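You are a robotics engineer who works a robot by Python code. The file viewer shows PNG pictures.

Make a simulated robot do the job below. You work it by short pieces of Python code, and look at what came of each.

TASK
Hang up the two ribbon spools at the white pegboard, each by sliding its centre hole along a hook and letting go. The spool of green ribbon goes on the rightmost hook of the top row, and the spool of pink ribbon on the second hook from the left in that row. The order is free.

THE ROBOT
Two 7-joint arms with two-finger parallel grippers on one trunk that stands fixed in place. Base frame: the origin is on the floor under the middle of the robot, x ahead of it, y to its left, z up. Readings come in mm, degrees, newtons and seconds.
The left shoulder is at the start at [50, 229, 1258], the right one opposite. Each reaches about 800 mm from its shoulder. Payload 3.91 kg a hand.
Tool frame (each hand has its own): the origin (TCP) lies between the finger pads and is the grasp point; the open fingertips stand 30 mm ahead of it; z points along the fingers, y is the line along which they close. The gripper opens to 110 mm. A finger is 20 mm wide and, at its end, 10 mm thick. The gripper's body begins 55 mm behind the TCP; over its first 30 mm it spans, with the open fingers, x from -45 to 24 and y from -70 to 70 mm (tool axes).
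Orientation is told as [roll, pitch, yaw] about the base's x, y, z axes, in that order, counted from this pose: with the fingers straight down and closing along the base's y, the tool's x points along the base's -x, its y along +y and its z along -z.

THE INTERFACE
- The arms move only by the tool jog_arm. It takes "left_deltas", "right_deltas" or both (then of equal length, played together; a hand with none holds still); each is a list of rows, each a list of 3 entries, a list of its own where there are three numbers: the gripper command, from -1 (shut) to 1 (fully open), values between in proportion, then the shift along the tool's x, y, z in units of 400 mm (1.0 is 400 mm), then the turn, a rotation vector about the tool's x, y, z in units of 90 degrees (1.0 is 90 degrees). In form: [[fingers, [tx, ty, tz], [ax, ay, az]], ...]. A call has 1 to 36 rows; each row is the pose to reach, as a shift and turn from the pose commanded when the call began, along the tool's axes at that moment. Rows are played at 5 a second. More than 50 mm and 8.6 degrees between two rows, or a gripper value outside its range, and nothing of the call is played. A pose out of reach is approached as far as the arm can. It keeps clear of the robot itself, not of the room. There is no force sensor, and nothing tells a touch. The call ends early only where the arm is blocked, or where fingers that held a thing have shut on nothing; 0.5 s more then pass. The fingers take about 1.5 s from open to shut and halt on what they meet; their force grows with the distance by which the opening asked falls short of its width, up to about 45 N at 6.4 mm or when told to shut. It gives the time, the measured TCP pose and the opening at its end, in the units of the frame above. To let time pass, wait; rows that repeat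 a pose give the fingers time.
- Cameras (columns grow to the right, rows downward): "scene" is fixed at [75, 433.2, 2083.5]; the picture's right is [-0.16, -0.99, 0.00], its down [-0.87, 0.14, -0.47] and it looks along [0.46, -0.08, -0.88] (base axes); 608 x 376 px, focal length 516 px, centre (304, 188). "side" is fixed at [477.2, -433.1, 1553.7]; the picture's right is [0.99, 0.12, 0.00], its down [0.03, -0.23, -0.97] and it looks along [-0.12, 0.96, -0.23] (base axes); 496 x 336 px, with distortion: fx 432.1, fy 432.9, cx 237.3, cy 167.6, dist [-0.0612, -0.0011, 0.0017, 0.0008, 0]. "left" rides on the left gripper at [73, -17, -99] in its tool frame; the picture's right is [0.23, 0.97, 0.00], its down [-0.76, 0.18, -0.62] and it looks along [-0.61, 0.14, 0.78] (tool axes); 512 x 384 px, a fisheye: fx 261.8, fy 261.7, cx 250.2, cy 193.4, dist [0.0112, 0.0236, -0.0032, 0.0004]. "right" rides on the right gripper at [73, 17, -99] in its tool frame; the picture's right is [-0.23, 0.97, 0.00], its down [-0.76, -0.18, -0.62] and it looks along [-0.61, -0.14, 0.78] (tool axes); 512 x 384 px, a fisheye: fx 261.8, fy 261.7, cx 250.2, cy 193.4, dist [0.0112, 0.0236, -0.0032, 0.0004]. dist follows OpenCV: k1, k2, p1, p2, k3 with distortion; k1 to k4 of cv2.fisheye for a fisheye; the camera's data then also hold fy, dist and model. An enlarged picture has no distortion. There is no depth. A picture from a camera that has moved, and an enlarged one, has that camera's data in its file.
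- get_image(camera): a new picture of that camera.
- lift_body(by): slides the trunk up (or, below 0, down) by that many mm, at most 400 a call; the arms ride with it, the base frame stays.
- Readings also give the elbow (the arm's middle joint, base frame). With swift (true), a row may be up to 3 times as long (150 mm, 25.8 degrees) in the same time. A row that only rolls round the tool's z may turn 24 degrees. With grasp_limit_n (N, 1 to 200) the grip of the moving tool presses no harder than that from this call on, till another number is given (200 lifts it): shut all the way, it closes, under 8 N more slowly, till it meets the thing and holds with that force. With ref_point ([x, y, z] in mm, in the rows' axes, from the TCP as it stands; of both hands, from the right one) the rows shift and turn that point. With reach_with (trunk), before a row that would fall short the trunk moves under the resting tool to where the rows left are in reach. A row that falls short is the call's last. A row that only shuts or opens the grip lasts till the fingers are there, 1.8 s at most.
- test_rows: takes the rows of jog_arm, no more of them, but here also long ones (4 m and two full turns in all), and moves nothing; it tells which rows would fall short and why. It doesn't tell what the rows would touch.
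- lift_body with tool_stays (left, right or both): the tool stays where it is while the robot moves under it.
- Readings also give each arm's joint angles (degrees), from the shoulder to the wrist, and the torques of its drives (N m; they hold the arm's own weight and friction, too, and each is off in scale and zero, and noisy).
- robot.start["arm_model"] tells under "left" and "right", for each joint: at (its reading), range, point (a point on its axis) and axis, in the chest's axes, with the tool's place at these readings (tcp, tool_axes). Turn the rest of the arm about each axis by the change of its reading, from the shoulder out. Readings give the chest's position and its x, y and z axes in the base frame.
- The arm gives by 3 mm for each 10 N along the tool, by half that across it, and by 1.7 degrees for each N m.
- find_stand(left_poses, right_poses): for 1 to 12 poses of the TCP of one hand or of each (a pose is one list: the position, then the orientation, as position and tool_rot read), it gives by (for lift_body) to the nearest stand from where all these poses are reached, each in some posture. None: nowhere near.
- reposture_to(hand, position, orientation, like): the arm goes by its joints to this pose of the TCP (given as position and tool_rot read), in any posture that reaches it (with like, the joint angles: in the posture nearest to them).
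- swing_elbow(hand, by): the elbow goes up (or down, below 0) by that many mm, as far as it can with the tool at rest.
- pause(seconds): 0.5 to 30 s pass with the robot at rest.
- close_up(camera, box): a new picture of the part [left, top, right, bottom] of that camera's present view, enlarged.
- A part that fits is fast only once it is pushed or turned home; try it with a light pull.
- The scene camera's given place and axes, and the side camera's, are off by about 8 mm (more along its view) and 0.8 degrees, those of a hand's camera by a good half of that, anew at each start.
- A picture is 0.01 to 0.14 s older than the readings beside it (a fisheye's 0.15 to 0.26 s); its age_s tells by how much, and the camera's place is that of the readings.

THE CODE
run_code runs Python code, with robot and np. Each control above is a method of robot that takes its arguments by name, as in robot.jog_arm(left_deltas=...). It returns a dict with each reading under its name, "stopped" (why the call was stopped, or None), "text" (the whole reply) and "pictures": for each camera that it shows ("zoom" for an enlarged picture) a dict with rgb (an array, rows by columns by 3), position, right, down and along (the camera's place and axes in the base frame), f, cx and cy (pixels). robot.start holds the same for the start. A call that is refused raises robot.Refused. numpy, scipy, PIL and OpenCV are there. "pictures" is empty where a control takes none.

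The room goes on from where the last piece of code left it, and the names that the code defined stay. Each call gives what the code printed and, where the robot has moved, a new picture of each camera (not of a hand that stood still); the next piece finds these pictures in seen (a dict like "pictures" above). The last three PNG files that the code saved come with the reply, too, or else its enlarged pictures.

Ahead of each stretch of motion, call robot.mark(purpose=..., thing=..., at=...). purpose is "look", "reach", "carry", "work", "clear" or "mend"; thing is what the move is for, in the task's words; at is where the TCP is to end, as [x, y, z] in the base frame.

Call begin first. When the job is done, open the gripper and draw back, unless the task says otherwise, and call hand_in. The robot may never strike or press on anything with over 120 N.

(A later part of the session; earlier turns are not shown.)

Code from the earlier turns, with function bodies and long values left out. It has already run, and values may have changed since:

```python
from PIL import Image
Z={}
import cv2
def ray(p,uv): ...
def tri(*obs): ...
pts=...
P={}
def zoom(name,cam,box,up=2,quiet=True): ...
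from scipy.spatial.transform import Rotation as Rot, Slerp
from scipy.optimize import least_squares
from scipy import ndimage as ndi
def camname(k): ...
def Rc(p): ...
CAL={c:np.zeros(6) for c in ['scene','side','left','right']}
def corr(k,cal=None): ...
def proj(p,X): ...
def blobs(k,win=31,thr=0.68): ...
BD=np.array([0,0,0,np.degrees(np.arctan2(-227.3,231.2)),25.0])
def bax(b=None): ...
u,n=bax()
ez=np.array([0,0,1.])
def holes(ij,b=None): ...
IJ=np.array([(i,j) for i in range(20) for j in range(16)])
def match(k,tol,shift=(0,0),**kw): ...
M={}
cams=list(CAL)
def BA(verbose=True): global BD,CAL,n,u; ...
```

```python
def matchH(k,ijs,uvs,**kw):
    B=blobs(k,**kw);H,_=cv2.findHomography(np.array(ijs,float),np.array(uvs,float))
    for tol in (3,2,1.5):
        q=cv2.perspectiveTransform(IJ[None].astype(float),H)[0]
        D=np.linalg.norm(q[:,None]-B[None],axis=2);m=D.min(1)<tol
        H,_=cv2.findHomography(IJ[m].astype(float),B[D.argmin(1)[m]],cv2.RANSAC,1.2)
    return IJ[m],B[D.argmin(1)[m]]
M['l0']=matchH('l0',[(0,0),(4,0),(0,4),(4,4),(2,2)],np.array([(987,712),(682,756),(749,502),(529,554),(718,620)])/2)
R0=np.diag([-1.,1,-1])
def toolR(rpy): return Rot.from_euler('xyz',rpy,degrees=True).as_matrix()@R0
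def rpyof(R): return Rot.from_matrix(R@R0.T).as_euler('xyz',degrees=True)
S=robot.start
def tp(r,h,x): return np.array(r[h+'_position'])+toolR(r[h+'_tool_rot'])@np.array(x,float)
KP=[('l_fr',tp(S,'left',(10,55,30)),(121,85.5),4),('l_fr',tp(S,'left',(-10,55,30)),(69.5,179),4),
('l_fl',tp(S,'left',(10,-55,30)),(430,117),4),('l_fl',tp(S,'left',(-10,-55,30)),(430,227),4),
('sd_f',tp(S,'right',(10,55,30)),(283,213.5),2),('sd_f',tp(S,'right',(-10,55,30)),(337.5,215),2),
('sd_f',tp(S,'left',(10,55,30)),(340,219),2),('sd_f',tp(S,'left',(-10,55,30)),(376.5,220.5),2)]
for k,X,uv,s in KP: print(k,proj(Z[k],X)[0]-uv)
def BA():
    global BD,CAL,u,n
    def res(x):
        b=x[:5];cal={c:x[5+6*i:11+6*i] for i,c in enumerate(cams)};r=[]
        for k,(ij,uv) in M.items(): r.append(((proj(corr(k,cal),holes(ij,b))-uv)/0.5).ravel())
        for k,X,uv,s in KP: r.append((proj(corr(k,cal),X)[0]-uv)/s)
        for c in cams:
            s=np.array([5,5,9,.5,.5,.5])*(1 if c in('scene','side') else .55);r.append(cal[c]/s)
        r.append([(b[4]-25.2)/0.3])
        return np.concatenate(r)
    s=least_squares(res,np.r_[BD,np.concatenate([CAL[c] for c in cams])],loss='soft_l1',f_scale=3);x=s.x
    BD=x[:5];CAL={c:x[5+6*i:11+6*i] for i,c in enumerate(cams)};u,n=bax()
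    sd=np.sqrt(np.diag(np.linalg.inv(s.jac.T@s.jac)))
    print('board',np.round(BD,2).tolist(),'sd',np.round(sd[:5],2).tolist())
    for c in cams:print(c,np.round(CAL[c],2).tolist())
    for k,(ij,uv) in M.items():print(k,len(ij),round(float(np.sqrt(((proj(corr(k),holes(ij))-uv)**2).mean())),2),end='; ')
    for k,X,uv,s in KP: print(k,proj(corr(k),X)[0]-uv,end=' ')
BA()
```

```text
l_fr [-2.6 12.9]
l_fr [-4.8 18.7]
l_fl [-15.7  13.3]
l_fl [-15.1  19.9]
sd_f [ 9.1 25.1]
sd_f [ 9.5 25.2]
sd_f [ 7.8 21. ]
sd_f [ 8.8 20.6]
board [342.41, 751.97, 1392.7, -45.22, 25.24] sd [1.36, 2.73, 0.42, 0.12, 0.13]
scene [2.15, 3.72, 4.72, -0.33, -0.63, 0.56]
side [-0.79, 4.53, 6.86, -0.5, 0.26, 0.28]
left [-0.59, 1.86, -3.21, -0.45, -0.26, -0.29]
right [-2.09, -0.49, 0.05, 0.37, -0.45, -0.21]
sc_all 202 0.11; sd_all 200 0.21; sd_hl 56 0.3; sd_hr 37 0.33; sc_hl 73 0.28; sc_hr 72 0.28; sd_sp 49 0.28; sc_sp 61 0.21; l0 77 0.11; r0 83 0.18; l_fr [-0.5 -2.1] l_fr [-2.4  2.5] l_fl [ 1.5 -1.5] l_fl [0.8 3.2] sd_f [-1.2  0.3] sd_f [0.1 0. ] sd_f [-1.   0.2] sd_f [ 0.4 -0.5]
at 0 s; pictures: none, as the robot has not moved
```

```python
def toB(X): X=np.array(X)-BD[:3];return np.array([X@u,X@n,X@ez]).T
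def frB(b): b=np.array(b,float);return BD[:3]+b@np.array([u,n,ez])
def ctri(*obs): return tri(*[(corr(k),uv) for k,uv in obs])
pts.update({
'pink':[('sd_p',(279.2,220.5)),('sc_p',(310,184.5)),('r0',(402,96.5))],
'green':[('sd_g',(210.2,125)),('sc_g',(292.5,186.5)),('r0',(252.5,199.5))],
'lowP_tip':[('sd_p',(244,93)),('sc_p',(269,173))],
'lowG_tip':[('sd_p',(419,189.5)),('sc_g',(321.5,204))],
'lowR_tipL':[('sd_g',(306.5,70)),('sc_hr',(441,367))],
'lowR_tipR':[('sd_g',(355.5,89)),('sc_hr',(475,329))],
'lowL_tipR':[('sd_p',(66,48.5)),('l_fr',(501,279))],
'h2tip':[('sd_hl',(121,116)),('sc_p',(155.5,97))],
'h3tipL':[('sd_hl',(253,149)),('sc_g',(144.5,154.5))],
'h3tipR':[('sd_hl',(294,159)),('sc_g',(197,93))],
'h4tip':[('sd_hl',(421,188)),('sc_hr',(328,303))],
'h1tip':[('sd_hl',(53,81)),('sc_hl',(195,312))],
'trayBR':[('sd_g',(429.5,219.5)),('sc_g',(317,7))],
'traycorner':[('sd_g',(261,260.5)),('sc_g',(530,128))],
'shelfpost':[('sd_all',(371,14)),('sc_all',(608,1))],
})
Z['sc0']=S['pictures']['scene'];Z['sd0']=S['pictures']['side']
pts['shelfpost']=[('sd0',(397.5,114.5)),('sc0',(523,12.5))]
for k,o in pts.items():
    P[k],e=ctri(*o);print(k,P[k],toB(P[k]),e)
def edgefit(views,C,ax,r0,free_axis=False,w=5,its=3,radii_free=True):
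    # fit concentric coplanar circles to image edges
    C=np.array(C,float);ax=np.array(ax,float);r0=np.array(r0,float)
    for it in range(its):
        e1=np.cross(ax,[0.3,0.9,0.1]);e1/=np.linalg.norm(e1);e2=np.cross(ax,e1);obs=[]
        for k in views:
            p=corr(k);g=ndi.gaussian_filter(p['rgb'].astype(float).mean(2),0.8)
            for ri,r in enumerate(r0):
                a=np.linspace(0,2*np.pi,90,endpoint=False);f=lambda a:proj(p,C+r*(np.outer(np.cos(a),e1)+np.outer(np.sin(a),e2)))
                q=f(a);t=f(a+1e-3)-q;nn=np.c_[t[:,1],-t[:,0]];nn/=np.linalg.norm(nn,axis=1)[:,None]
                s=np.arange(-w,w+.01,.25)
                for ai,qi,ni in zip(a,q,nn):
                    L=qi+np.outer(s,ni)-.5
                    if L.min()<1 or L[:,0].max()>g.shape[1]-2 or L[:,1].max()>g.shape[0]-2:continue
                    d=np.abs(np.gradient(ndi.map_coordinates(g,L.T[::-1],order=3,prefilter=False)));j=d.argmax()
                    if d[j]>0.8 and 1<j<len(s)-2:obs.append((k,ri,ai,qi+s[j]*ni,ni))
        ps={k:corr(k) for k in views}
        G={k:[np.array([o[i] for o in obs if o[0]==k]) for i in (1,2,3,4)] for k in views}
        def res(x):
            R=Rot.from_rotvec(x[3]*e1+x[4]*e2).as_matrix();out=[]
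            for k,(ri,a,q,nn) in G.items():
                if len(a)==0: continue
                X=x[:3]+x[5:][ri][:,None]*(np.outer(np.cos(a),R@e1)+np.outer(np.sin(a),R@e2));out.append(((proj(ps[k],X)-q)*nn).sum(1))
            out.append(x[3:5]*(1 if free_axis else 1e5))
            if not radii_free: out.append((x[5:]-r0)*1e4)
            return np.concatenate(out)
        s=least_squares(res,np.r_[C,0,0,r0],loss='cauchy',f_scale=0.5);x=s.x
        C=x[:3];ax=Rot.from_rotvec(x[3]*e1+x[4]*e2).apply(ax);r0=x[5:];w=max(2.5,w*.6)
    print('fit',C,toB(C),np.round(ax,3).tolist(),r0,'inl',(np.abs(s.fun)<.7).sum(),len(s.fun))
    return C,ax,r0
Cg=edgefit(['sd_g','sc_g','r0'],P['green'],ez,[45,13.5],w=7)[0]
Cp=edgefit(['sd_p','sc_p','r0'],P['pink'],ez,[45,13.5],w=7)[0]
```

```text
pink [ 441.7  582.9 1136.7] [ 190.    48.6 -256. ] [0.1, 0.1, 0.1]
green [ 532.7  491.1 1136.7] [ 319.2   48.7 -256. ] [0.1, 0.1, 0.0]
h5tip [ 568.6  407.2 1344.6] [404.1  82.3 -48.1] [0.1, 0.1]
h5bend [ 574.4  413.4 1327.3] [403.7  73.8 -65.4] [0.1, 0.1]
h5base [ 623.8  461.8 1323.4] [404.1   4.6 -69.3] [0.2, 0.2]
h5top [ 626.5  464.4 1342.5] [404.2   0.9 -50.2] [0.1, 0.1]
h4top [ 573.1  518.5 1342.3] [328.2   0.7 -50.4] [0.2, 0.2]
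h2tip [ 391.2  586.8 1342.6] [151.6  81.7 -50.1] [0.2, 0.2]
h2bend [ 396.8  591.6 1327.2] [152.1  74.3 -65.5] [0.3, 0.3]
h2base [ 446.   641.3 1322.9] [151.5   4.4 -69.8] [0.4, 0.4]
h2top [ 448.5  643.9 1342.8] [151.4   0.8 -49.9] [0.5, 0.5]
h1top [ 395.5  697.4 1342.7] [ 76.1   0.8 -50. ] [0.2, 0.2]
traycorner [ 547.5  408.5 1122.5] [ 388.3   96.4 -270.2] [0.0, 0.0]
boardTL [ 339.3  758.4 1398.6] [-6.8 -2.4  5.9] [0.4, 0.4]
lowP_tip [ 426.   586.  1191.8] [ 176.7   57.5 -200.9] [0.1, 0.1]
lowG_tip [ 497.3  479.1 1193.5] [ 302.8   82.2 -199.2] [0.1, 0.1]
lowR_tipL [ 560.9  416.2 1192.8] [ 392.2   81.4 -199.9] [0.0, 0.0]
lowR_tipR [ 576.   399.6 1193.5] [ 414.7   82.3 -199.2] [0.1, 0.1]
lowL_tipR [ 345.1  632.2 1193. ] [  87.    82.4 -199.7] [0.4, 0.4]
h3tipL [ 446.9  515.4 1345.3] [241.6  92.5 -47.4] [0.0, 0.0]
h3tipR [ 462.7  499.9 1345.2] [263.7  92.2 -47.5] [0.1, 0.1]
h4tip [ 508.1  454.  1345.9] [328.2  92.3 -46.8] [0.4, 0.4]
h1tip [ 355.1  657.9 1342.9] [ 75.7  57.2 -49.8] [0.3, 0.3]
trayBR [ 615.6  476.2 1108.6] [ 388.2    0.3 -284.1] [0.1, 0.1]
shelfpost [ 593.3   20.  1502.1] [696.3 337.5 109.4] [11.1, 11.1]
fit [ 532.7  491.1 1136.7] [ 319.2   48.7 -256. ] [-0.0, -0.0, 1.0] [44.7 13.3] inl 454 499
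fit [ 441.7  582.7 1136.7] [ 190.1   48.7 -256. ] [-0.0, -0.0, 1.0] [44.7 13.3] inl 457 508
at 0 s; pictures: none, as the robot has not moved
```

```python
zoom('sd_grip','side',[0,0,220,147])
zoom('sc_grip','scene',[330,215,530,376])
zoom('sc_grip2','scene',[480,140,608,260])
```

```text
sd_grip (331, 496, 3) {'position': [477.2, -433.1, 1553.7], 'right': [0.9925, 0.1226, 0.0], 'down': [0.0287, -0.2325, -0.9722], 'along': [-0.1192, 0.9648, -0.2342], 'f': 936.5, 'cx': 532.5, 'cy': 375.2, 'age_s': 0.088}
sc_grip (376, 608, 3) {'position': [75.0, 433.2, 2083.5], 'right': [-0.1626, -0.9867, 0.0], 'down': [-0.8725, 0.1438, -0.467], 'along': [0.4608, -0.0759, -0.8843], 'f': 1206.3, 'cx': 9.7, 'cy': -63.1, 'age_s': 0.096}
sc_grip2 (376, 608, 3) {'position': [75.0, 433.2, 2083.5], 'right': [-0.1626, -0.9867, 0.0], 'down': [-0.8725, 0.1438, -0.467], 'along': [0.4608, -0.0759, -0.8843], 'f': 1618.4, 'cx': -344.5, 'cy': 150.4, 'age_s': 0.096}
at 0 s; pictures: sd_grip.png, sc_grip.png, sc_grip2.png
```

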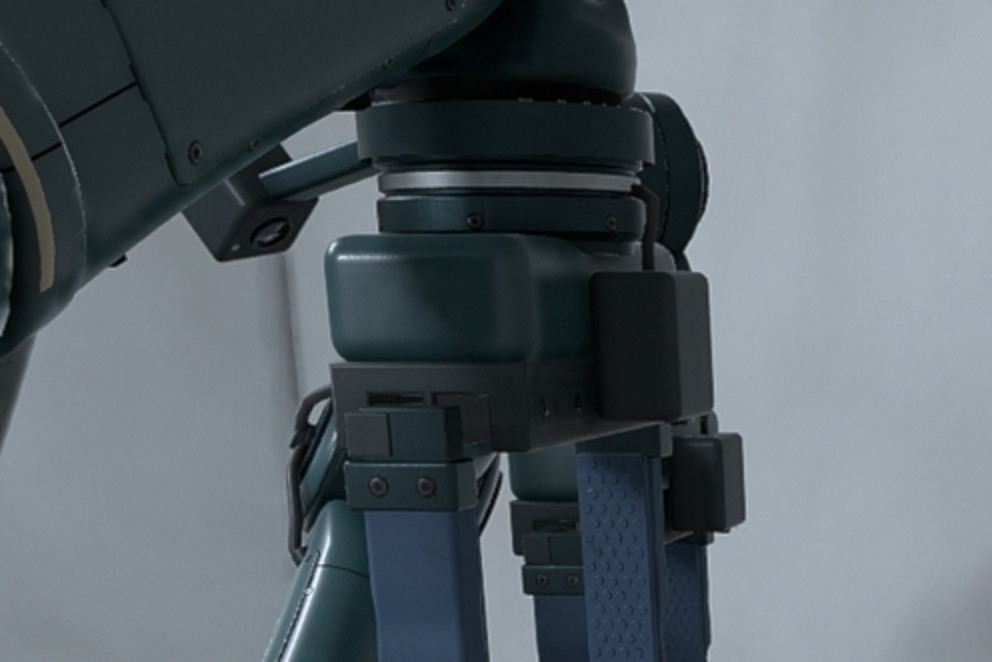

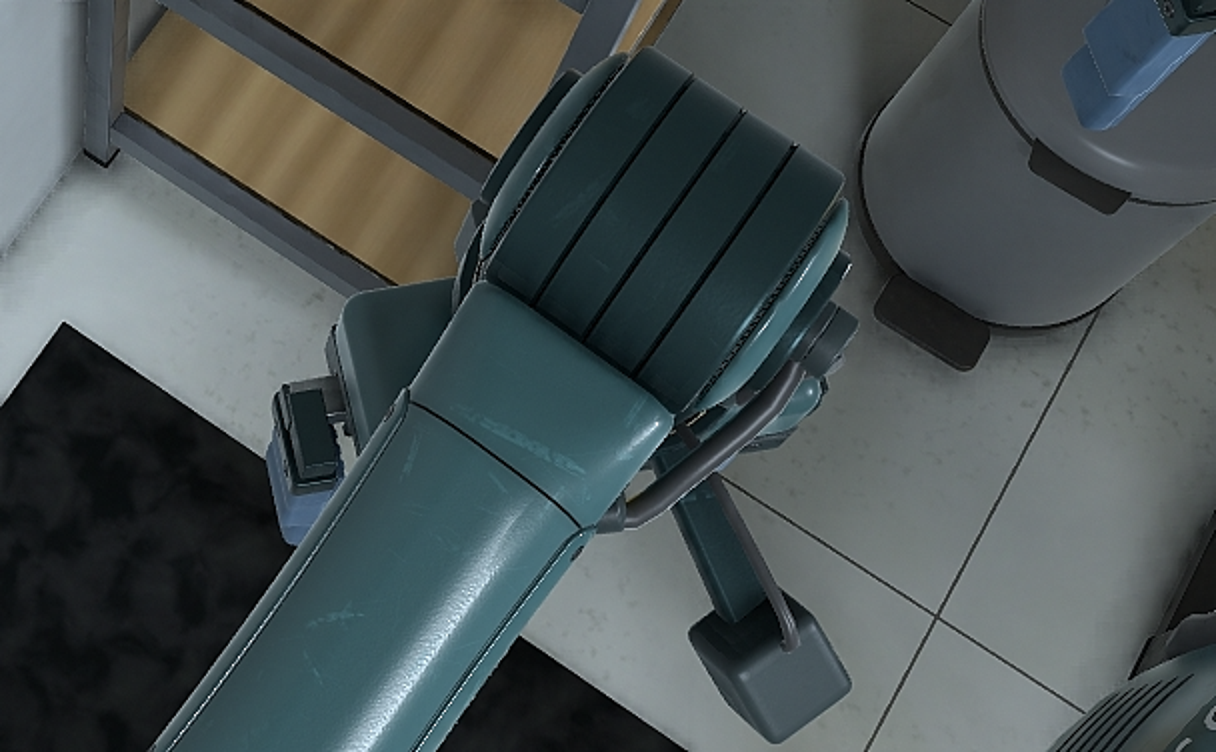

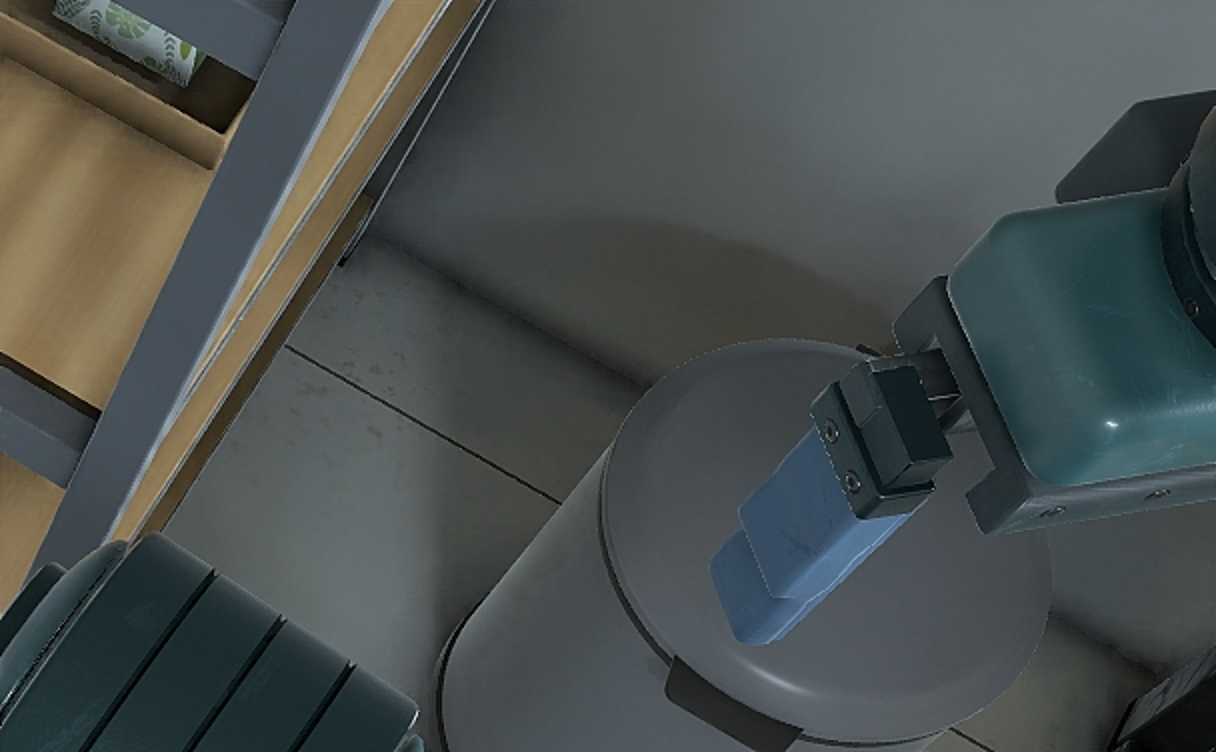

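```python
AM=S['arm_model']['left'];q0=np.array(AM['at']);RNG=np.array(AM['range'])
CH=np.array(S['chest position'])
def fk(q):
    R=np.eye(3);t=np.zeros(3);pts=[]
    for i in range(7):
        p=np.array(AM['point'][i]);pts.append(R@p+t+CH)
        Ri=Rot.from_rotvec(np.array(AM['axis'][i])*np.radians(q[i]-q0[i])).as_matrix()
        t=R@(p-Ri@p)+t;R=R@Ri
    return R@np.array(AM['tcp'])+t+CH,R@np.array(AM['tool_axes']).T,pts
def ik(p,R,qi,ez_=None):
    def res(q):
        pp,RR,pts=fk(q);r=[pp-p,200*Rot.from_matrix(RR@R.T).as_rotvec()]
        r.append((q-qi)*0.002)
        if ez_ is not None:r.append([(pts[3][2]-ez_)*.05])
        return np.concatenate(r)
    s=least_squares(res,np.clip(qi,RNG[:,0]+1,RNG[:,1]-1),bounds=(RNG[:,0],RNG[:,1]));return s.x,np.linalg.norm(s.fun[:6])
def Rtool(el):
    a=np.radians(el);z=-n*np.cos(a)+ez*np.sin(a);x=n*np.sin(a)+ez*np.cos(a);return np.array([x,np.cross(z,x),z]).T
CT=np.array([2,0,20.])
def pose(b,el,c=None):
    R=Rtool(el);return frB(b)-R@(CT if c is None else c),R
KEY={'gG':pose((319.2,48.7,-256),-35),'hG':pose((404,58,-75),46),'gP':pose((190,48.7,-256),-35),'hP':pose((151.5,58,-75),46)}
rng=np.random.default_rng(0)
for k,(p,R) in KEY.items():
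    print(k,p,rpyof(R))
    for e in (1050,1200,1350):
        sols=[]
        for t in range(10):
            q,err=ik(p,R,rng.uniform(RNG[:,0],RNG[:,1]),e)
            if err<.5 and abs(fk(q)[2][3][2]-e)<15 and not any(np.abs(q-s).max()<15 for s in sols): sols.append(q);print('  ',e,q,fk(q)[2][3])
```

```text
gG [ 520.2  478.7 1146.5] [  -0.    55.  -135.2]
   1050 [  30.4   35.6    1.4  108.8   -0.2  -96.7 -143.1] [ 193.8  408.6 1050.1]
   1200 [  54.8   70.5  -48.2  108.9 -151.5   87.    74.1] [ 152.7  514.9 1200.2]
   1350 [ -42.6  115.4   30.9  108.9 -135.5   68.5   99. ] [ 157.9  503.3 1350. ]
   1350 [ 135.9   65.6 -147.   108.9 -136.    69.3   98.1] [ 157.1  505.4 1344.6]
hG [ 577.   415.6 1301.9] [180.   44.   44.8]
   1050 [ 43.5 -17.   38.1  91.6 -34.4  20.7 171.5] [ 266.8  148.7 1049.9]
   1050 [ 43.5 -17.1  38.2  91.6 145.3 -20.8  -8.2] [ 266.9  148.3 1050.2]
   1050 [ 34.4  32.8 -17.1  91.6  91.2  52.6  90.8] [ 214.   390.4 1050.1]
   1050 [ 34.4  32.7 -17.   91.6 -88.8 -52.6 -89.2] [ 213.9  390.4 1050.1]
   1200 [ 71.2  56.7 -80.5  91.6 -57.3 -87.  -78.3] [ 226.9  475.8 1200. ]
   1200 [ 71.2  56.7 -80.5  91.6 122.7  87.  101.7] [ 227.   475.8 1200. ]
   1350 [ 115.3   43.6 -147.    91.6  -23.3 -107.7  -54.2] [ 266.1  433.3 1341.3]
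   1350 [ 115.3   43.6 -147.    91.6  156.7  107.7  125.8] [ 266.1  433.3 1341.2]
gP [ 429.2  570.4 1146.5] [  -0.    55.  -135.2]
   1050 [ 45.8   0.3  51.2 116.2 158.6  88.  -26.3] [ 280.1  244.7 1050. ]
   1050 [   8.8   45.2   26.7  116.2   15.7  -91.  -149. ] [  99.2  454.  1050.2]
   1050 [ 45.9   0.3  51.2 116.1 -21.4 -87.9 153.7] [ 280.1  244.6 1050. ]
   1050 [   8.6   45.6   26.6  116.2 -164.    90.9   31.4] [  98.   455.4 1051.4]
   1200 [ 78.6 -14.9  80.  116.1 -37.4 -69.3 121. ] [ 348.3  166.7 1200. ]
   1200 [ 78.6 -14.9  79.9 116.2 142.6  69.4 -59. ] [ 348.3  166.7 1200. ]
   1200 [ 148.4  103.  -140.7  116.2   34.2  -75.  -115.5] [  32.1  532.6 1200.2]
   1200 [ 148.4  103.  -140.7  116.2 -145.9   75.    64.5] [  32.1  532.6 1200.1]
   1200 [ -31.6   77.    39.3  116.2   34.2  -75.  -115.5] [  32.1  532.5 1200. ]
   1350 [  16.   109.   -29.7  116.2 -138.6   56.2   90.7] [  40.4  523.9 1350. ]
   1350 [ 16.  109.  -29.8 116.2  41.4 -56.1 -89.3] [  40.4  523.9 1350. ]
   1350 [108.8 -13.  107.2 116.1 -41.6 -49.7  94. ] [ 340.9  176.2 1350. ]
   1350 [108.8 -13.  107.2 116.2 138.4  49.7 -86. ] [ 340.9  176.2 1350. ]
hP [ 399.1  594.8 1301.9] [180.   44.   44.8]
   1050 [  46.9   -3.9   69.6  109.1  -98.    40.4 -106.2] [ 280.7  225.2 1050. ]
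   1050 [ 47.   -3.9  69.6 109.1  82.  -40.4  73.7] [ 280.7  225.1 1050.1]
   1200 [ 80.   -7.4  98.4 109.1  64.5 -73.1  62.2] [ 353.7  207.  1200. ]
   1200 [-48.3  74.9  39.5 109.1 113.9  70.5 121.4] [   8.1  530.3 1199.9]
   1200 [ 131.7  105.1 -140.5  109.1  -66.1  -70.5  -58.6] [   8.1  530.3 1200.1]
   1350 [ -2.1 109.6 -33.1 109.1 -44.9 -97.8 -40.1] [  69.2  523.4 1350. ]
   1350 [ -2.  109.6 -33.2 109.1 135.1  97.8 139.9] [  69.1  523.4 1349.8]
   1350 [109.6   4.3 123.8 109.1  42.6 -99.8  42.8] [ 342.8  267.4 1349.9]
   1350 [ 109.6    4.3  123.8  109.1 -137.4   99.8 -137.2] [ 342.8  267.4 1349.9]
at 0 s; pictures: none, as the robot has not moved
```

```python
CT=np.array([1.5,0,16.])
pg,Rg=pose((319.2,48.7,-256.5),-35)
pre=pg-95*Rg[:,2]
qp,err=ik(pre,Rg,np.array([30,55,-10,125,15,-90,-125.]),1140);print(pre,rpyof(Rg),qp,err,fk(qp)[2][3])
for s in np.linspace(0,1,11):
    p,R,pts=fk(q0+s*(qp-q0));d=pre-S['left_position'];d/=np.linalg.norm(d);v=p-S['left_position']
    print(round(s,1),p,toB(p),'cam',p+R@[85,-20,-115],'wrist',pts[5],'elb',pts[3],'dev',round(np.linalg.norm(v-d*(v@d))))
```

```text
[ 467.5  426.4 1198.6] [  -0.    55.  -135.2] [  40.6   57.9  -18.6  123.4   21.3 -110.5 -118.4] 5.189901156446544e-05 [ 174.2  486.8 1140. ]
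0.0 [ 220.2  273.  1397.8] [253.9 424.1   5.1] cam [ 135.2  253.  1512.8] wrist [ 220.2  273.1 1587.8] elb [  32.7  466.8 1454.6] dev 1
0.1 [ 258.4  233.5 1400.4] [308.8 424.8   7.7] cam [ 156.6  259.2 1499.6] wrist [ 228.5  317.2 1568.3] elb [  29.8  489.7 1422.7] dev 55
0.2 [ 296.6  209.6 1434.6] [352.7 414.5  41.9] cam [ 180.6  264.1 1501.1] wrist [ 238.3  354.6 1542.6] elb [  30.9  508.5 1388.5] dev 106
0.3 [ 335.   216.2 1484.1] [375.1 382.6  91.4] cam [ 207.3  277.  1513.2] wrist [ 250.1  383.9 1512.1] elb [  36.2  522.8 1352.9] dev 154
0.4 [ 374.2  256.5 1526.4] [374.1 326.5 133.7] cam [ 237.4  302.8 1527. ] wrist [ 264.1  403.7 1478.5] elb [  45.7  532.5 1316.8] dev 199
0.5 [ 414.1  320.5 1541.1] [356.7 253.  148.4] cam [ 271.3  339.9 1531.7] wrist [ 280.1  413.5 1443.6] elb [  59.3  537.2 1281.1] dev 233
0.6 [ 452.5  389.4 1516.5] [334.9 177.2 123.8] cam [ 308.4  380.7 1519.3] wrist [ 297.4  412.9 1409.4] elb [  76.8  536.9 1246.9] dev 245
0.7 [ 484.   442.7 1454.3] [319.2 117.3  61.6] cam [ 346.3  414.8 1487.5] wrist [ 315.1  402.1 1377.4] elb [  97.7  531.6 1214.9] dev 223
0.8 [ 500.9  466.5 1367.4] [314.3  88.5 -25.3] cam [ 380.8  432.8 1440. ] wrist [ 331.9  381.7 1349.2] elb [ 121.4  521.3 1186. ] dev 168
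0.9 [ 496.3  458.2 1275.5] [ 316.9   97.7 -117.2] cam [ 406.9  430.3 1385.5] wrist [ 346.4  352.8 1325.7] elb [ 147.1  506.3 1160.9] dev 88
1.0 [ 467.5  426.4 1198.6] [ 319.2  140.5 -194.1] cam [ 421.2  408.6 1334.2] wrist [ 357.1  316.8 1307.6] elb [ 174.2  486.8 1140. ] dev 0
at 0 s; pictures: none, as the robot has not moved
```

```python
p_s=np.array(S['left_position'])
def pathinfo(q1):
    F=[fk(q0+s*(q1-q0)) for s in np.linspace(0,1,15)];ps=np.array([f[0] for f in F])
    d=ps[-1]-ps[0];L=np.linalg.norm(d);d/=L;v=ps-ps[0];t=np.clip(v@d,0,L)
    dev=np.linalg.norm(v-np.outer(t,d),axis=1).max()
    dr=min(np.linalg.norm(p-np.array([286,30,np.clip(p[2],1428,1690)])) for p in ps)
    ln=np.linalg.norm(np.diff(ps,axis=0),axis=1).sum()
    return dict(dev=dev,nmin=toB(ps)[:,1].min(),dr=dr,ln=ln,sink=min(ps[0,2],ps[-1,2])-ps[:,2].min(),rest=np.linalg.norm(ps[-1]-pre),ang=np.degrees(Rot.from_matrix(F[-1][1]@Rg.T).magnitude()),el=F[-1][2][3][2])
from scipy.optimize import minimize
def cost(q):
    i=pathinfo(q);h=lambda x:max(0,x)**2
    return i['ln']+i['rest']+3*i['ang']+h(i['dev']-165)+h(235-i['nmin'])+h(200-i['dr'])+h(i['sink']-20)+h(q[5]+45)+h(-95-q[5])+h(q[3]-132)+h(abs(q[6])-145)+.1*h(i['el']-1300)+.002*((q-qp)[:3]**2).sum()
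s=minimize(cost,np.array([20,85,10,125,20,-55,-110.]),method='BFGS');q1=s.x
print(q1,pathinfo(q1));p1,R1,pts=fk(q1);print(p1,toB(p1),rpyof(R1),pts[3],R1[:,2].round(2).tolist())
for s in np.linspace(0,1,11):
    p,R,pts=fk(q0+s*(q1-q0));print(round(s,1),p,toB(p),'cam',p+R@[85,-20,-115],'wrist',pts[5],'elb',pts[3])
```

```text
[   9.6  -29.8   -5.3  133.9  -82.8  -44.4 -145.4] {'dev': np.float64(83.86857314911101), 'nmin': np.float64(234.74464482114084), 'dr': np.float64(253.55606875008928), 'ln': np.float64(349.7160786675601), 'sink': np.float64(0.0), 'rest': np.float64(143.18797989293563), 'ang': np.float64(46.28928480017077), 'el': np.float64(995.8759931020597)}
[ 427.   295.9 1241.3] [ 383.3  261.2 -151.4] [133.   76.1   3.4] [113.5  72.1 995.9] [0.62, 0.77, 0.16]
0.0 [ 220.2  273.  1397.8] [253.9 424.1   5.1] cam [ 135.2  253.  1512.8] wrist [ 220.2  273.1 1587.8] elb [  32.7  466.8 1454.6]
0.1 [ 271.9  278.7 1369.5] [286.2 383.4 -23.2] cam [ 169.3  299.6 1469. ] wrist [ 241.5  350.4 1542.8] elb [  44.9  511.8 1382.5]
0.2 [ 321.5  277.9 1350.9] [321.8 348.8 -41.8] cam [ 204.4  326.4 1420.1] wrist [ 263.5  405.6 1479. ] elb [  58.8  535.  1300.8]
0.3 [ 366.2  275.5 1340.5] [355.  318.7 -52.2] cam [ 238.2  334.3 1372.3] wrist [ 284.6  434.5 1404.9] elb [  73.2  534.6 1216. ]
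0.4 [ 403.7  274.9 1335.4] [381.9 292.5 -57.3] cam [ 268.9  326.4 1331.2] wrist [ 303.5  436.2 1329.7] elb [  87.2  510.6 1134.5]
0.5 [ 432.4  277.8 1332.3] [400.  270.1 -60.4] cam [ 294.6  306.9 1300.7] wrist [ 318.6  412.8 1262.2] elb [  99.7  464.6 1062.7]
0.6 [ 451.3  284.5 1327.6] [408.5 251.9 -65.1] cam [ 314.   281.7 1283. ] wrist [ 328.7  369.4 1209.9] elb [ 109.8  400.4 1006.1]
0.7 [ 460.   293.6 1317.7] [408.2 239.4 -75. ] cam [ 326.3  256.3 1277.6] wrist [ 332.9  313.2 1177.7] elb [116.6 322.8 969.1]
0.8 [ 458.5  301.9 1300. ] [401.2 234.7 -92.7] cam [ 331.3  235.9 1282. ] wrist [ 331.   252.5 1168. ] elb [119.7 237.8 954.6]
0.9 [ 447.3  304.5 1273.8] [ 391.5  240.8 -118.9] cam [ 329.1  223.3 1291.6] wrist [ 323.   195.6 1180. ] elb [118.6 152.  963.8]
1.0 [ 427.   295.9 1241.3] [ 383.3  261.2 -151.4] cam [ 320.6  219.1 1301.5] wrist [ 309.6  149.8 1210.2] elb [113.5  72.1 995.9]
at 0 s; pictures: none, as the robot has not moved
```

```python
def cost(q):
    i=pathinfo(q);h=lambda x:max(0,x)**2
    return i['ln']+i['rest']+3*i['ang']+h(i['dev']-160)+h(200-i['nmin'])+h(200-i['dr'])+h(i['sink']-20)+h(q[5]+50)+h(-100-q[5])+h(q[3]-132)+h(abs(q[6])-140)+.1*(i['el']-1170)**2
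s=minimize(cost,np.array([20,65,5,128,20,-75,-120.]),method='L-BFGS-B',bounds=[(a+10,b-10) for a,b in RNG]);q1=s.x
print(q1,pathinfo(q1));p1,R1,pts=fk(q1);print(p1,toB(p1),rpyof(R1),pts[3],R1[:,2].round(2).tolist())
for s in np.linspace(0,1,11):
    p,R,pts=fk(q0+s*(q1-q0));print(round(s,1),p,toB(p),'cam',p+R@[85,-20,-115],'wrist',pts[5],'elb',pts[3])
```

```text
[ 11.1  74.7 -29.2 133.4 -46.1 -61.7 -71.2] {'dev': np.float64(104.26936346358158), 'nmin': np.float64(199.69435439740687), 'dr': np.float64(228.3398560755536), 'ln': np.float64(410.0952697093812), 'sink': np.float64(0.0), 'rest': np.float64(88.01644725334096), 'ang': np.float64(63.43571048027627), 'el': np.float64(1170.5591678143478)}
[ 470.   339.8 1214.2] [ 382.4  199.7 -178.5] [164.2  70.1  -6.9] [  83.7  524.  1170.6] [0.93, 0.16, 0.33]
0.0 [ 220.2  273.  1397.8] [253.9 424.1   5.1] cam [ 135.2  253.  1512.8] wrist [ 220.2  273.1 1587.8] elb [  32.7  466.8 1454.6]
0.1 [ 269.3  256.9 1372.6] [299.9 400.6 -20.1] cam [ 175.5  253.6 1482.3] wrist [ 247.   308.1 1554.2] elb [  37.4  484.9 1430.8]
0.2 [ 317.5  244.  1355.9] [343.  375.5 -36.8] cam [ 215.7  253.3 1457.9] wrist [ 270.2  337.5 1514.4] elb [  42.4  500.6 1405.2]
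0.3 [ 362.9  237.1 1345.2] [379.9 348.1 -47.5] cam [ 254.2  255.3 1438.4] wrist [ 289.4  360.4 1469.6] elb [  47.5  513.7 1378.1]
0.4 [ 403.9  237.5 1337.3] [408.5 318.7 -55.4] cam [ 289.   261.6 1421.5] wrist [ 304.2  375.7 1421.4] elb [  52.7  524.1 1349.7]
0.5 [ 438.5  245.5 1329.1] [427.2 288.5 -63.6] cam [ 318.3  272.7 1404.3] wrist [ 314.3  383.  1371.4] elb [  58.   531.6 1320.3]
0.6 [ 465.3  260.1 1317.8] [435.7 259.3 -74.9] cam [ 340.2  288.  1384.3] wrist [ 319.7  382.1 1321.2] elb [  63.3  536.2 1290.3]
0.7 [ 482.7  279.3 1301.3] [434.4 233.3 -91.4] cam [ 353.2  305.6 1359.6] wrist [ 320.2  373.5 1272.7] elb [  68.6  537.7 1260. ]
0.8 [ 489.8  300.8 1278.5] [ 424.1  213.2 -114.2] cam [ 356.4  322.7 1329.3] wrist [ 315.8  357.7 1227.4] elb [  73.8  536.1 1229.7]
0.9 [ 485.7  321.8 1249.1] [ 406.2  201.3 -143.6] cam [ 349.2  336.5 1293.8] wrist [ 306.7  335.8 1186.8] elb [  78.9  531.5 1199.8]
1.0 [ 470.   339.8 1214.2] [ 382.4  199.7 -178.5] cam [ 331.5  344.4 1254.7] wrist [ 293.1  309.  1152. ] elb [  83.7  524.  1170.6]
at 0 s; pictures: none, as the robot has not moved
```

```python
def cost2(q):
    return cost(q)+max(0,np.degrees(np.arcsin(fk(q)[1][2,2]))+18)**2+2*pathinfo(q)['ang']
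s=minimize(cost2,np.array([20,65,5,128,20,-75,-120.]),method='L-BFGS-B',bounds=[(a+10,b-10) for a,b in RNG]);q1=s.x
print(q1,pathinfo(q1));p1,R1,pts=fk(q1);print(p1,toB(p1),rpyof(R1),pts[3],R1[:,2].round(2).tolist())
for s in np.linspace(0,1,11):
    p,R,pts=fk(q0+s*(q1-q0));print(round(s,1),p,toB(p),'cam',p+R@[85,-20,-115],'wrist',pts[5],'elb',pts[3])
```

```text
[  34.7   71.5  -44.5  133.7    3.4  -62.6 -112.4] {'dev': np.float64(136.4590217697983), 'nmin': np.float64(198.56221830406804), 'dr': np.float64(199.67904520680034), 'ln': np.float64(513.4072273205225), 'sink': np.float64(0.0), 'rest': np.float64(142.9656118198599), 'ang': np.float64(48.184293725988695), 'el': np.float64(1173.112711032227)}
[ 494.5  298.8 1140.2] [ 428.8  211.3 -252.5] [-28.8  72.2 155. ] [ 124.4  517.1 1173.1] [0.96, 0.08, -0.27]
0.0 [ 220.2  273.  1397.8] [253.9 424.1   5.1] cam [ 135.2  253.  1512.8] wrist [ 220.2  273.1 1587.8] elb [  32.7  466.8 1454.6]
0.1 [ 255.3  249.1 1378.7] [295.6 416.  -14. ] cam [ 163.3  260.7 1489.3] wrist [ 240.4  312.8 1557. ] elb [  30.9  486.1 1428.5]
0.2 [ 292.3  228.8 1374.1] [336.1 404.  -18.6] cam [ 192.4  265.  1471.9] wrist [ 258.8  345.9 1519.9] elb [  31.6  502.6 1400.5]
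0.3 [ 331.6  218.4 1378.8] [371.1 383.5 -13.9] cam [ 223.3  269.5 1459.4] wrist [ 275.4  370.6 1477.8] elb [  34.8  516.2 1371.2]
0.4 [ 372.6  221.2 1384.4] [398.  352.4  -8.3] cam [ 255.9  276.9 1448.7] wrist [ 290.1  385.5 1432.3] elb [  40.7  526.6 1341. ]
0.5 [ 413.8  236.2 1382. ] [416.4 312.6 -10.7] cam [ 289.8  287.4 1435.5] wrist [ 302.6  390.3 1385.4] elb [  49.1  533.6 1310.6]
0.6 [ 452.3  258.5 1364.3] [427.7 269.6 -28.4] cam [ 323.7  299.4 1415.6] wrist [ 312.5  384.7 1339.1] elb [  60.1  537.2 1280.4]
0.7 [ 484.   281.1 1327.8] [433.9 231.1 -64.9] cam [ 355.2  309.7 1386.5] wrist [ 319.1  369.7 1295.1] elb [  73.3  537.3 1251.1]
0.8 [ 504.3  297.5 1273.9] [ 436.6  205.2 -118.8] cam [ 381.5  314.3 1348.1] wrist [ 321.6  346.5 1255.1] elb [  88.7  533.9 1223.1]
0.9 [ 508.6  303.4 1208.5] [ 435.5  198.  -184.2] cam [ 399.5  310.7 1302.7] wrist [ 319.5  316.8 1220.2] elb [ 105.8  527.1 1197. ]
1.0 [ 494.5  298.8 1140.2] [ 428.8  211.3 -252.5] cam [ 406.7  298.  1254.8] wrist [ 312.1  282.9 1191. ] elb [ 124.4  517.1 1173.1]
at 0 s; pictures: none, as the robot has not moved
```

```python
p1=frB((395,215,-200));R1=Rot.from_euler('z',-28,degrees=True).as_matrix()@Rtool(-12)
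q1,err=ik(p1,R1,q1,1175);i=pathinfo(q1);print(q1,err,i)
assert i['dev']<175 and i['nmin']>175 and i['dr']>180
robot.mark(purpose='reach',thing='spool of green ribbon',at=pg.tolist())
r=robot.reposture_to(hand='left',position=p1.tolist(),orientation=rpyof(R1).tolist(),like=q1.tolist())
print(r['text'])
```

```text
[  37.6   70.5  -39.4  140.2    4.3  -81.1 -104. ] 3.999052133841452e-05 {'dev': np.float64(152.93830100545568), 'nmin': np.float64(201.68106617336264), 'dr': np.float64(183.51066920767988), 'ln': np.float64(513.4210486412687), 'sink': np.float64(0.0), 'rest': np.float64(106.45750229715848), 'ang': np.float64(36.088813273502126), 'el': np.float64(1174.9996270068561)}
time_s: 4.8
left_position: [468.6, 320.3, 1192.2]
left_tool_rot: [0.1, 78.1, -163.1]
left_opening: 109.8
left_joint angles: [37.1, 70.1, -39.1, 140.4, 3.7, -81.4, -104.2]
left_joint torques: [8.65, 5.94, 5.64, 0.87, -1.03, 0.14, -0.08]
left_elbow: [133.0, 514.7, 1173.3]
right_position: [285.9, 29.7, 1457.7]
right_tool_rot: [0.0, 0.0, 0.0]
right_opening: 110.1
right_joint angles: [144.9, 4.0, -83.9, 69.0, -38.2, 113.7, -100.2]
right_joint torques: [7.71, 4.17, 3.59, -4.19, 0.0, 0.13, -0.01]
right_elbow: [228.3, -229.0, 1512.3]
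trunk travel left (down, up): [-478.0, 25.0]
chest position: [-1.1, -1.4, 1257.0]
chest axes: [[1.0, 0.0, 0.0001], [0.0, 1.0, 0.0], [-0.0001, 0.0, 1.0]]
at 5 s; pictures: scene, left, side
```

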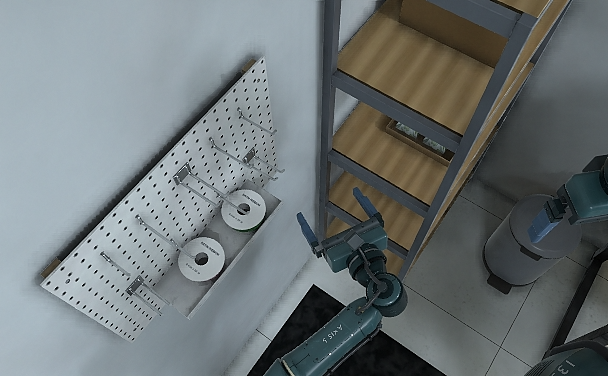

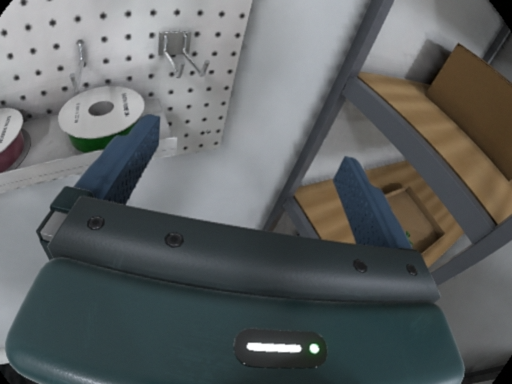

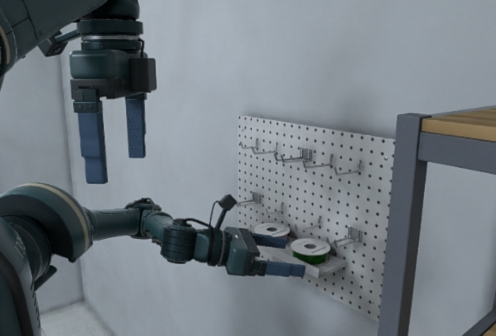

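```python
def zq(name,cam,box):
    Z[name]=robot.close_up(camera=cam,box=box)['pictures']['zoom'];return Z[name]
def over(k,Xs=(),up=2,lines=()):
    im=cv2.resize(np.ascontiguousarray(Z[k]['rgb']),None,fx=up,fy=up,interpolation=cv2.INTER_CUBIC);p=corr(k)
    for X in Xs:
        for q in proj(p,X)*up-.5: cv2.circle(im,tuple(int(round(a*8)) for a in q),20,(255,0,0),1,cv2.LINE_AA,3)
    for X in lines: cv2.polylines(im,[np.round((proj(p,X)*up-.5)*8).astype(np.int32)],False,(255,255,0),1,cv2.LINE_AA,3)
    Image.fromarray(im).save(k+'.png')
def tips(r):
    o=r['left_opening']/2;return np.array([tp(r,'left',(x,y,30)) for y in(o,-o) for x in(10,-10)])
r1=r
zq('l1','left',[60,0,260,165])
M['l1']=match('l1',9);print(len(M['l1'][0]),(proj(corr('l1'),holes(M['l1'][0]))-M['l1'][1]).mean(0))
BA()
zq('sc_1','scene',[280,175,400,250]);zq('sd_1','side',[245,225,328,281])
over('l1',[holes(M['l1'][0]),frB((319.2,48.7,-256))]);over('sc_1',[tips(r)]);over('sd_1',[tips(r)])
```

```text
61 [ 0.4 -5.6]
board [342.78, 758.1, 1392.19, -45.1, 25.54] sd [0.7, 1.05, 0.34, 0.07, 0.04]
scene [0.78, 2.28, -3.16, -0.33, -0.69, 0.45]
side [2.62, 5.02, -1.37, -0.5, 0.15, 0.26]
left [0.41, 1.75, -5.29, -0.36, -0.29, -0.3]
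right [-4.38, 0.87, -0.67, 0.37, -0.39, -0.28]
sc_all 202 0.11; sd_all 200 0.21; sd_hl 56 0.3; sd_hr 37 0.34; sc_hl 73 0.28; sc_hr 72 0.28; sd_sp 49 0.28; sc_sp 61 0.21; l0 77 0.13; r0 83 0.18; l1 61 0.28; l_fr [-10.9   2. ] l_fr [-11.3   5.1] l_fl [0.8 4.9] l_fl [0.1 7.5] sd_f [-1.8 -1.1] sd_f [-1.4 -1.3] sd_f [-1.  -0.8] sd_f [ 0.  -1.5]
at 5 s; pictures: l1.png, sc_1.png, sd_1.png
```

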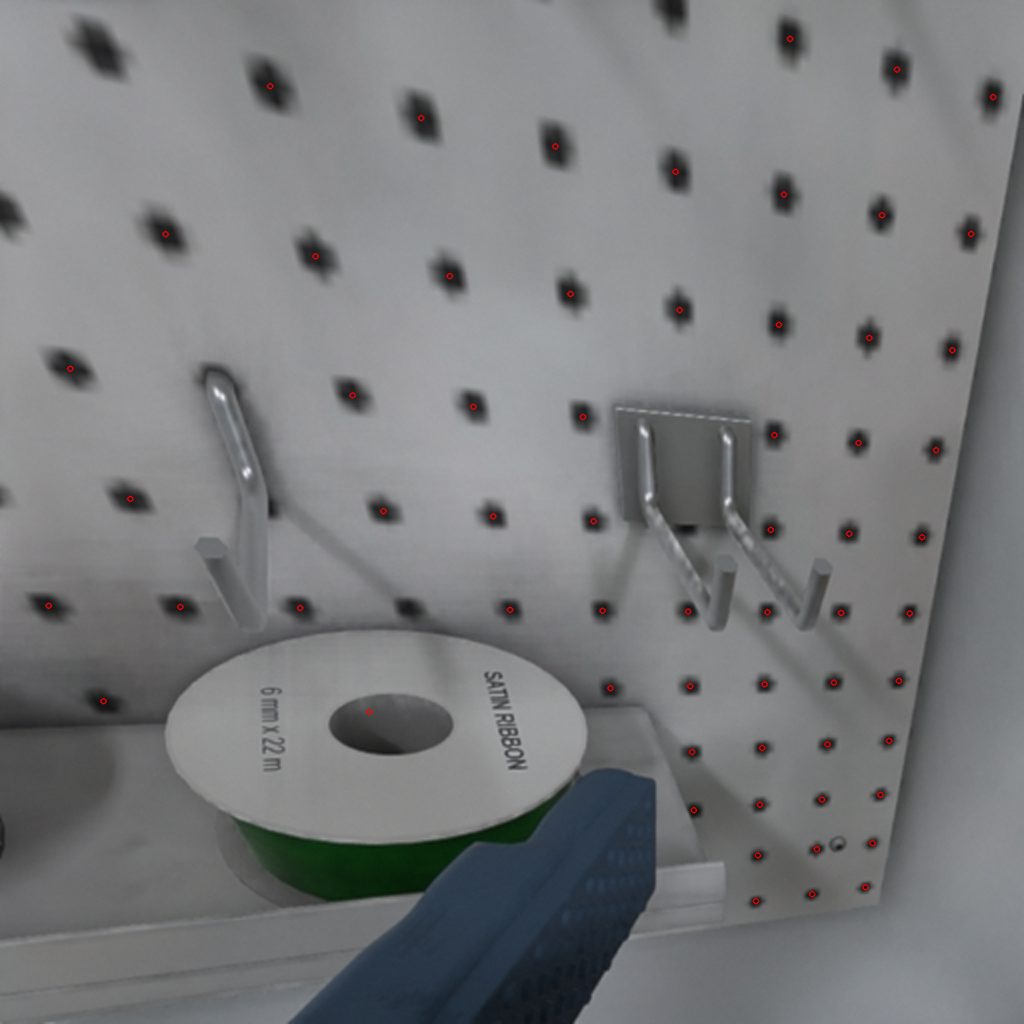

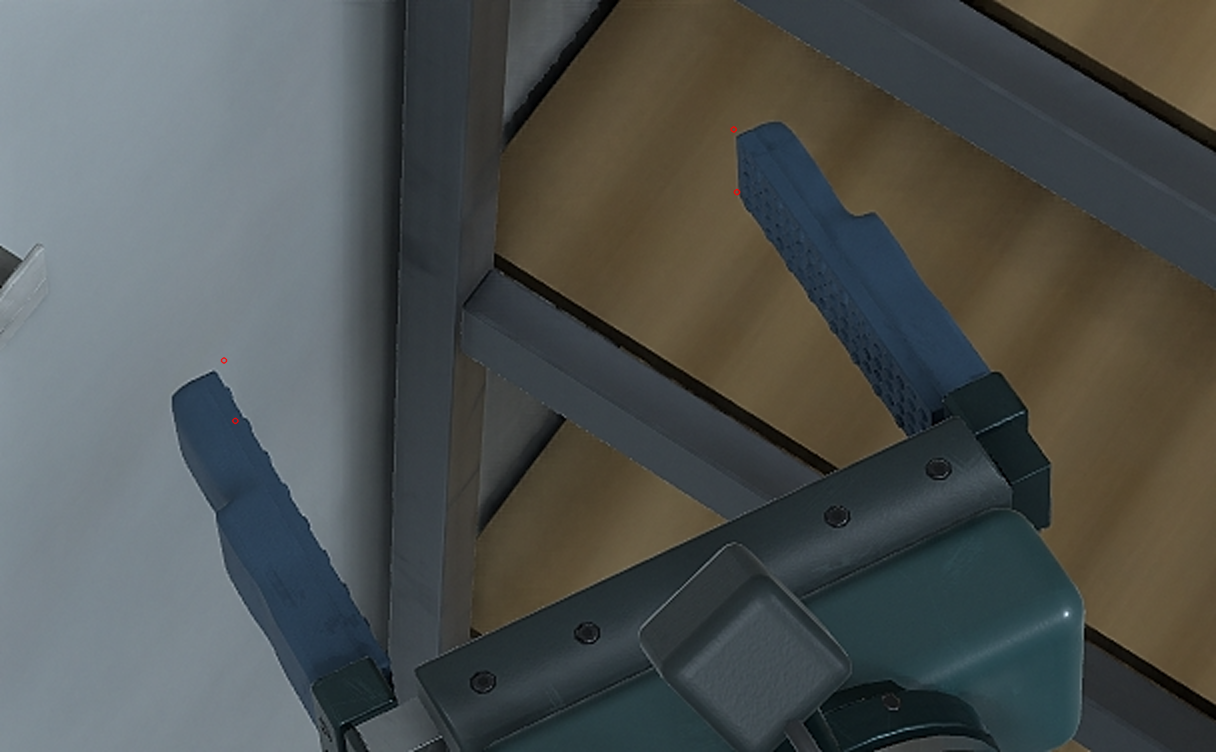

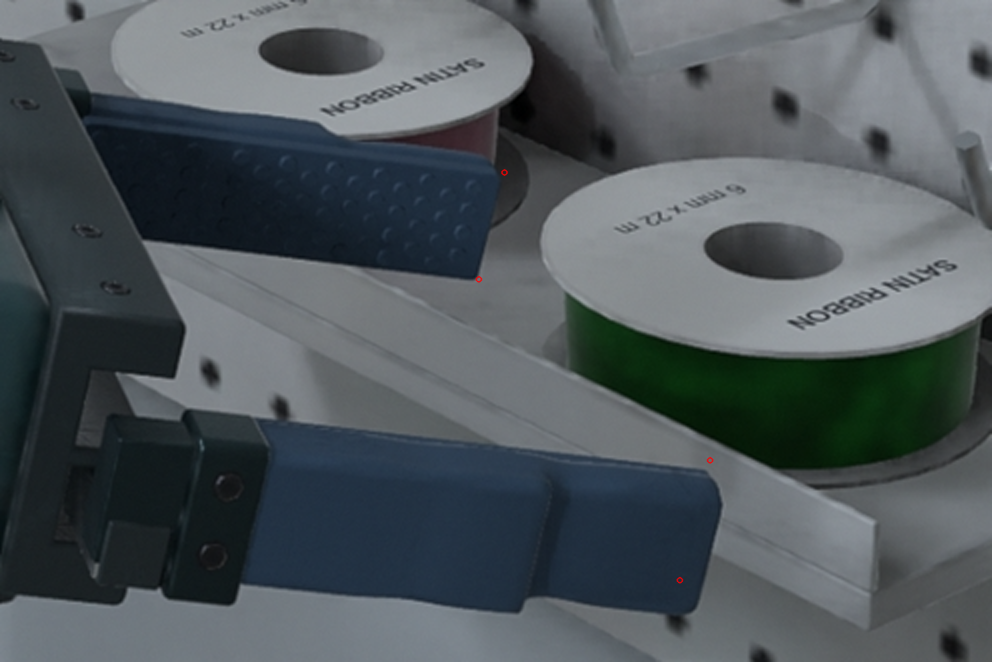

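```python
KP+= [('sc_1',tp(r1,'left',(9.7,-55.3,29.7)),(108,186),2),('sc_1',tp(r1,'left',(9.7,55.3,29.7)),(368,68),2),('sc_1',tp(r1,'left',(-9.7,55.3,29.7)),(369,97),2),
('sd_1',tp(r1,'left',(10,-55,30)),(250,85.5),2),('sd_1',tp(r1,'left',(-10,-55,30)),(238,140),2)]
VN={}
def grp(k): return k.split('_')[0] if k[0] in 'lr' and k[1]!='_' else None
def corr(k,cal=None,vn=None):
    p=dict(Z[k]);c=(cal or CAL)[camname(k)]+(vn or VN).get(grp(k),0);R=Rc(p)
    p['position']=np.array(p['position'])+R@c[:3];R=R@Rot.from_rotvec(np.radians(c[3:])).as_matrix()
    p['right'],p['down'],p['along']=R.T;return p
def BA(v=True):
    global BD,CAL,u,n,VN
    gs=sorted({grp(k) for k in M}-{None})
    def unp(x): return x[:5],{c:x[5+6*i:11+6*i] for i,c in enumerate(cams)},{g:x[29+6*i:35+6*i] for i,g in enumerate(gs)}
    def res(x):
        b,cal,vn=unp(x);r=[]
        for k,(ij,uv) in M.items(): r.append(((proj(corr(k,cal,vn),holes(ij,b))-uv)/0.5).ravel())
        for k,X,uv,s in KP: r.append((proj(corr(k,cal,vn),X)[0]-uv)/s)
        for c in cams:
            s=np.array([5,5,9,.5,.5,.5])*(1 if c in('scene','side') else .55);r.append(cal[c]/s)
        for g in gs: r.append(vn[g]/np.array([.35,.35,.35,.08,.08,.08]))
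        r.append([(b[4]-25.4)/0.1])
        return np.concatenate(r)
    s=least_squares(res,np.r_[BD,np.concatenate([CAL[c] for c in cams]+[VN.get(g,np.zeros(6)) for g in gs])],loss='soft_l1',f_scale=3,x_scale='jac')
    BD,CAL,VN=unp(s.x);u,n=bax()
    sd=np.sqrt(np.diag(np.linalg.inv(s.jac.T@s.jac)))
    print('board',np.round(BD,2).tolist(),'sd',np.round(sd[:5],2).tolist())
    for c in cams:print(c,np.round(CAL[c],2).tolist())
    for g in gs:print(g,np.round(VN[g],2).tolist())
    for k,(ij,uv) in M.items():print(k,len(ij),round(float(np.sqrt(((proj(corr(k),holes(ij))-uv)**2).mean())),2),end='; ')
    if v:
        for k,X,uv,s in KP: print(k,proj(corr(k),X)[0]-uv,end=' ')
    print()
BA()
pts.pop('shelfpost',None) if isinstance(pts,dict) else None
OBS={'h5tip':[('sd_hr',(237,186)),('sc_hr',(437,144))],'h5bend':[('sd_hr',(250,232)),('sc_hr',(421,160))],'h5base':[('sd_hr',(378,211)),('sc_hr',(277,77))],
'h2tip':[('sd_hl',(121,116)),('sc_p',(155.5,97))],'lowG_tip':[('sd_p',(419,189.5)),('sc_g',(321.5,204)),('l1',(105,274))],
'traycorner':[('sd_g',(261,260.5)),('sc_g',(530,128))],'trayBR':[('sd_g',(429.5,219.5)),('sc_g',(317,7))],
'pink':[('sd_p',(279.2,220.5)),('sc_p',(310,184.5)),('r0',(402,96.5))],'green':[('sd_g',(210.2,125)),('sc_g',(292.5,186.5)),('r0',(252.5,199.5)),('l1',(195.5,362))]}
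for k,o in OBS.items():
    P[k],e=ctri(*o);print(k,P[k],toB(P[k]),e)
Cg=edgefit(['sd_g','sc_g','r0','l1'],P['green'],ez,[45,13.5],w=5)[0]
Cp=edgefit(['sd_p','sc_p','r0'],P['pink'],ez,[45,13.5],w=5)[0]
```

```text
board [343.77, 757.97, 1392.53, -45.17, 25.55] sd [0.68, 0.82, 0.31, 0.08, 0.04]
scene [0.62, 1.56, -3.42, -0.33, -0.66, 0.51]
side [2.18, 4.86, -2.09, -0.5, 0.21, 0.27]
left [-0.34, 2.33, -4.8, -0.34, -0.22, -0.18]
right [-4.49, 1.26, -0.86, 0.34, -0.4, -0.21]
l0 [0.06, -0.14, -0.04, -0.08, -0.04, -0.12]
l1 [0.26, -0.04, -0.31, 0.09, 0.08, 0.12]
r0 [-0.06, 0.02, -0.0, 0.03, -0.03, -0.02]
sc_all 202 0.11; sd_all 200 0.21; sd_hl 56 0.3; sd_hr 37 0.34; sc_hl 73 0.28; sc_hr 72 0.28; sd_sp 49 0.28; sc_sp 61 0.21; l0 77 0.11; r0 83 0.18; l1 61 0.22; l_fr [-6.7 -2.3] l_fr [-7.4  1.5] l_fl [2.8 1.1] l_fl [2.1 4.5] sd_f [-1.9 -0.4] sd_f [-1.6 -0.6] sd_f [-1.8 -0.3] sd_f [-0.7 -1. ] sc_1 [ 2.7 -2.4] sc_1 [-0.8 -1. ] sc_1 [-0.2  0.3] sd_1 [0.4 0.8] sd_1 [-0.4 -0.3] 
h5tip [ 573.1  409.2 1343.9] [409.   83.3 -48.7] [0.1, 0.1]
h5bend [ 578.9  415.5 1326.3] [408.7  74.7 -66.2] [0.1, 0.1]
h5base [ 628.9  464.6 1322.4] [409.1   4.7 -70.1] [0.2, 0.2]
h2tip [ 393.3  590.8 1341.8] [153.5  82.7 -50.7] [0.2, 0.2]
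lowG_tip [ 500.9  481.9 1190.8] [ 306.5   83.2 -201.8] [0.2, 0.1, 0.2]
traycorner [ 551.7  410.5 1119. ] [ 393.    97.6 -273.5] [0.0, 0.0]
trayBR [ 620.6  479.1 1105. ] [ 392.9    0.3 -287.6] [0.1, 0.1]
pink [ 444.4  586.9 1133.4] [ 192.3   49.2 -259.2] [0.1, 0.1, 0.1]
green [ 536.6  494.1 1133.4] [ 323.1   49.2 -259.2] [0.1, 0.1, 0.1, 0.2]
fit [ 536.7  494.  1133.4] [ 323.2   49.3 -259.2] [-0.0, -0.0, 1.0] [45.3 13.5] inl 605 664
fit [ 444.5  586.8 1133.4] [ 192.4   49.3 -259.2] [-0.0, -0.0, 1.0] [45.3 13.5] inl 455 508
at 5 s; pictures: none, as the robot has not moved
```

```python
CMD=[p1.copy(),R1.copy()]
def mkrows(poses,g):
    p0,R0_=CMD;gs=g if hasattr(g,'__len__') else [g]*len(poses)
    return [[float(gi),(R0_.T@(p-p0)/400).tolist(),(Rot.from_matrix(R0_.T@R).as_rotvec(degrees=True)/90).tolist()] for (p,R),gi in zip(poses,gs)]
def ease(N):
    t=np.arange(1,N+1)/N;return .35*t+.65*(3*t**2-2*t**3)
def bez(ctrl,s):
    c=[np.array(a,float) for a in ctrl]
    while len(c)>1:c=[a+(b-a)*s for a,b in zip(c,c[1:])]
    return c[0]
def curve(ps,R,N):
    sl=Slerp([0,1],Rot.from_matrix([CMD[1],R]));return [(bez([CMD[0]]+list(ps),s),sl(s).as_matrix()) for s in ease(N)]
def show(r):
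    print('stopped',r['stopped'],'t',r['time_s'],'pos',r['left_position'],'err',np.array(r['left_position'])-CMD[0],'roterr',Rot.from_matrix(CMD[1].T@toolR(r['left_tool_rot'])).as_rotvec(degrees=True),'open',r['left_opening'])
    print(' q',r['left_joint angles'],'tau',r['left_joint torques'],'elbow',r['left_elbow'],'chest',r['chest position'])
def go(poses,g,**kw):
    r=robot.jog_arm(left_deltas=mkrows(poses,g),**kw);CMD[0],CMD[1]=poses[-1][0].copy(),poses[-1][1].copy();show(r)
    if r['stopped']:print(r['text'])
    return r
def test(poses,g=1):
    t=robot.test_rows(left_deltas=mkrows(poses,g));print(t['text'][:600]);return t
pg,Rg=pose(toB(Cg)-[0,0,.5],-35)
pre=pg+60*n+27*ez
ps=curve([pre+40*n+15*ez,pre],Rg,8)
t=test(ps+[(pg,Rg)]);print(t.keys())
```

```text
every row is in reach
dict_keys(['stopped', 'text', 'every row is in reach', 'pictures'])
at 5 s; pictures: scene, side
```

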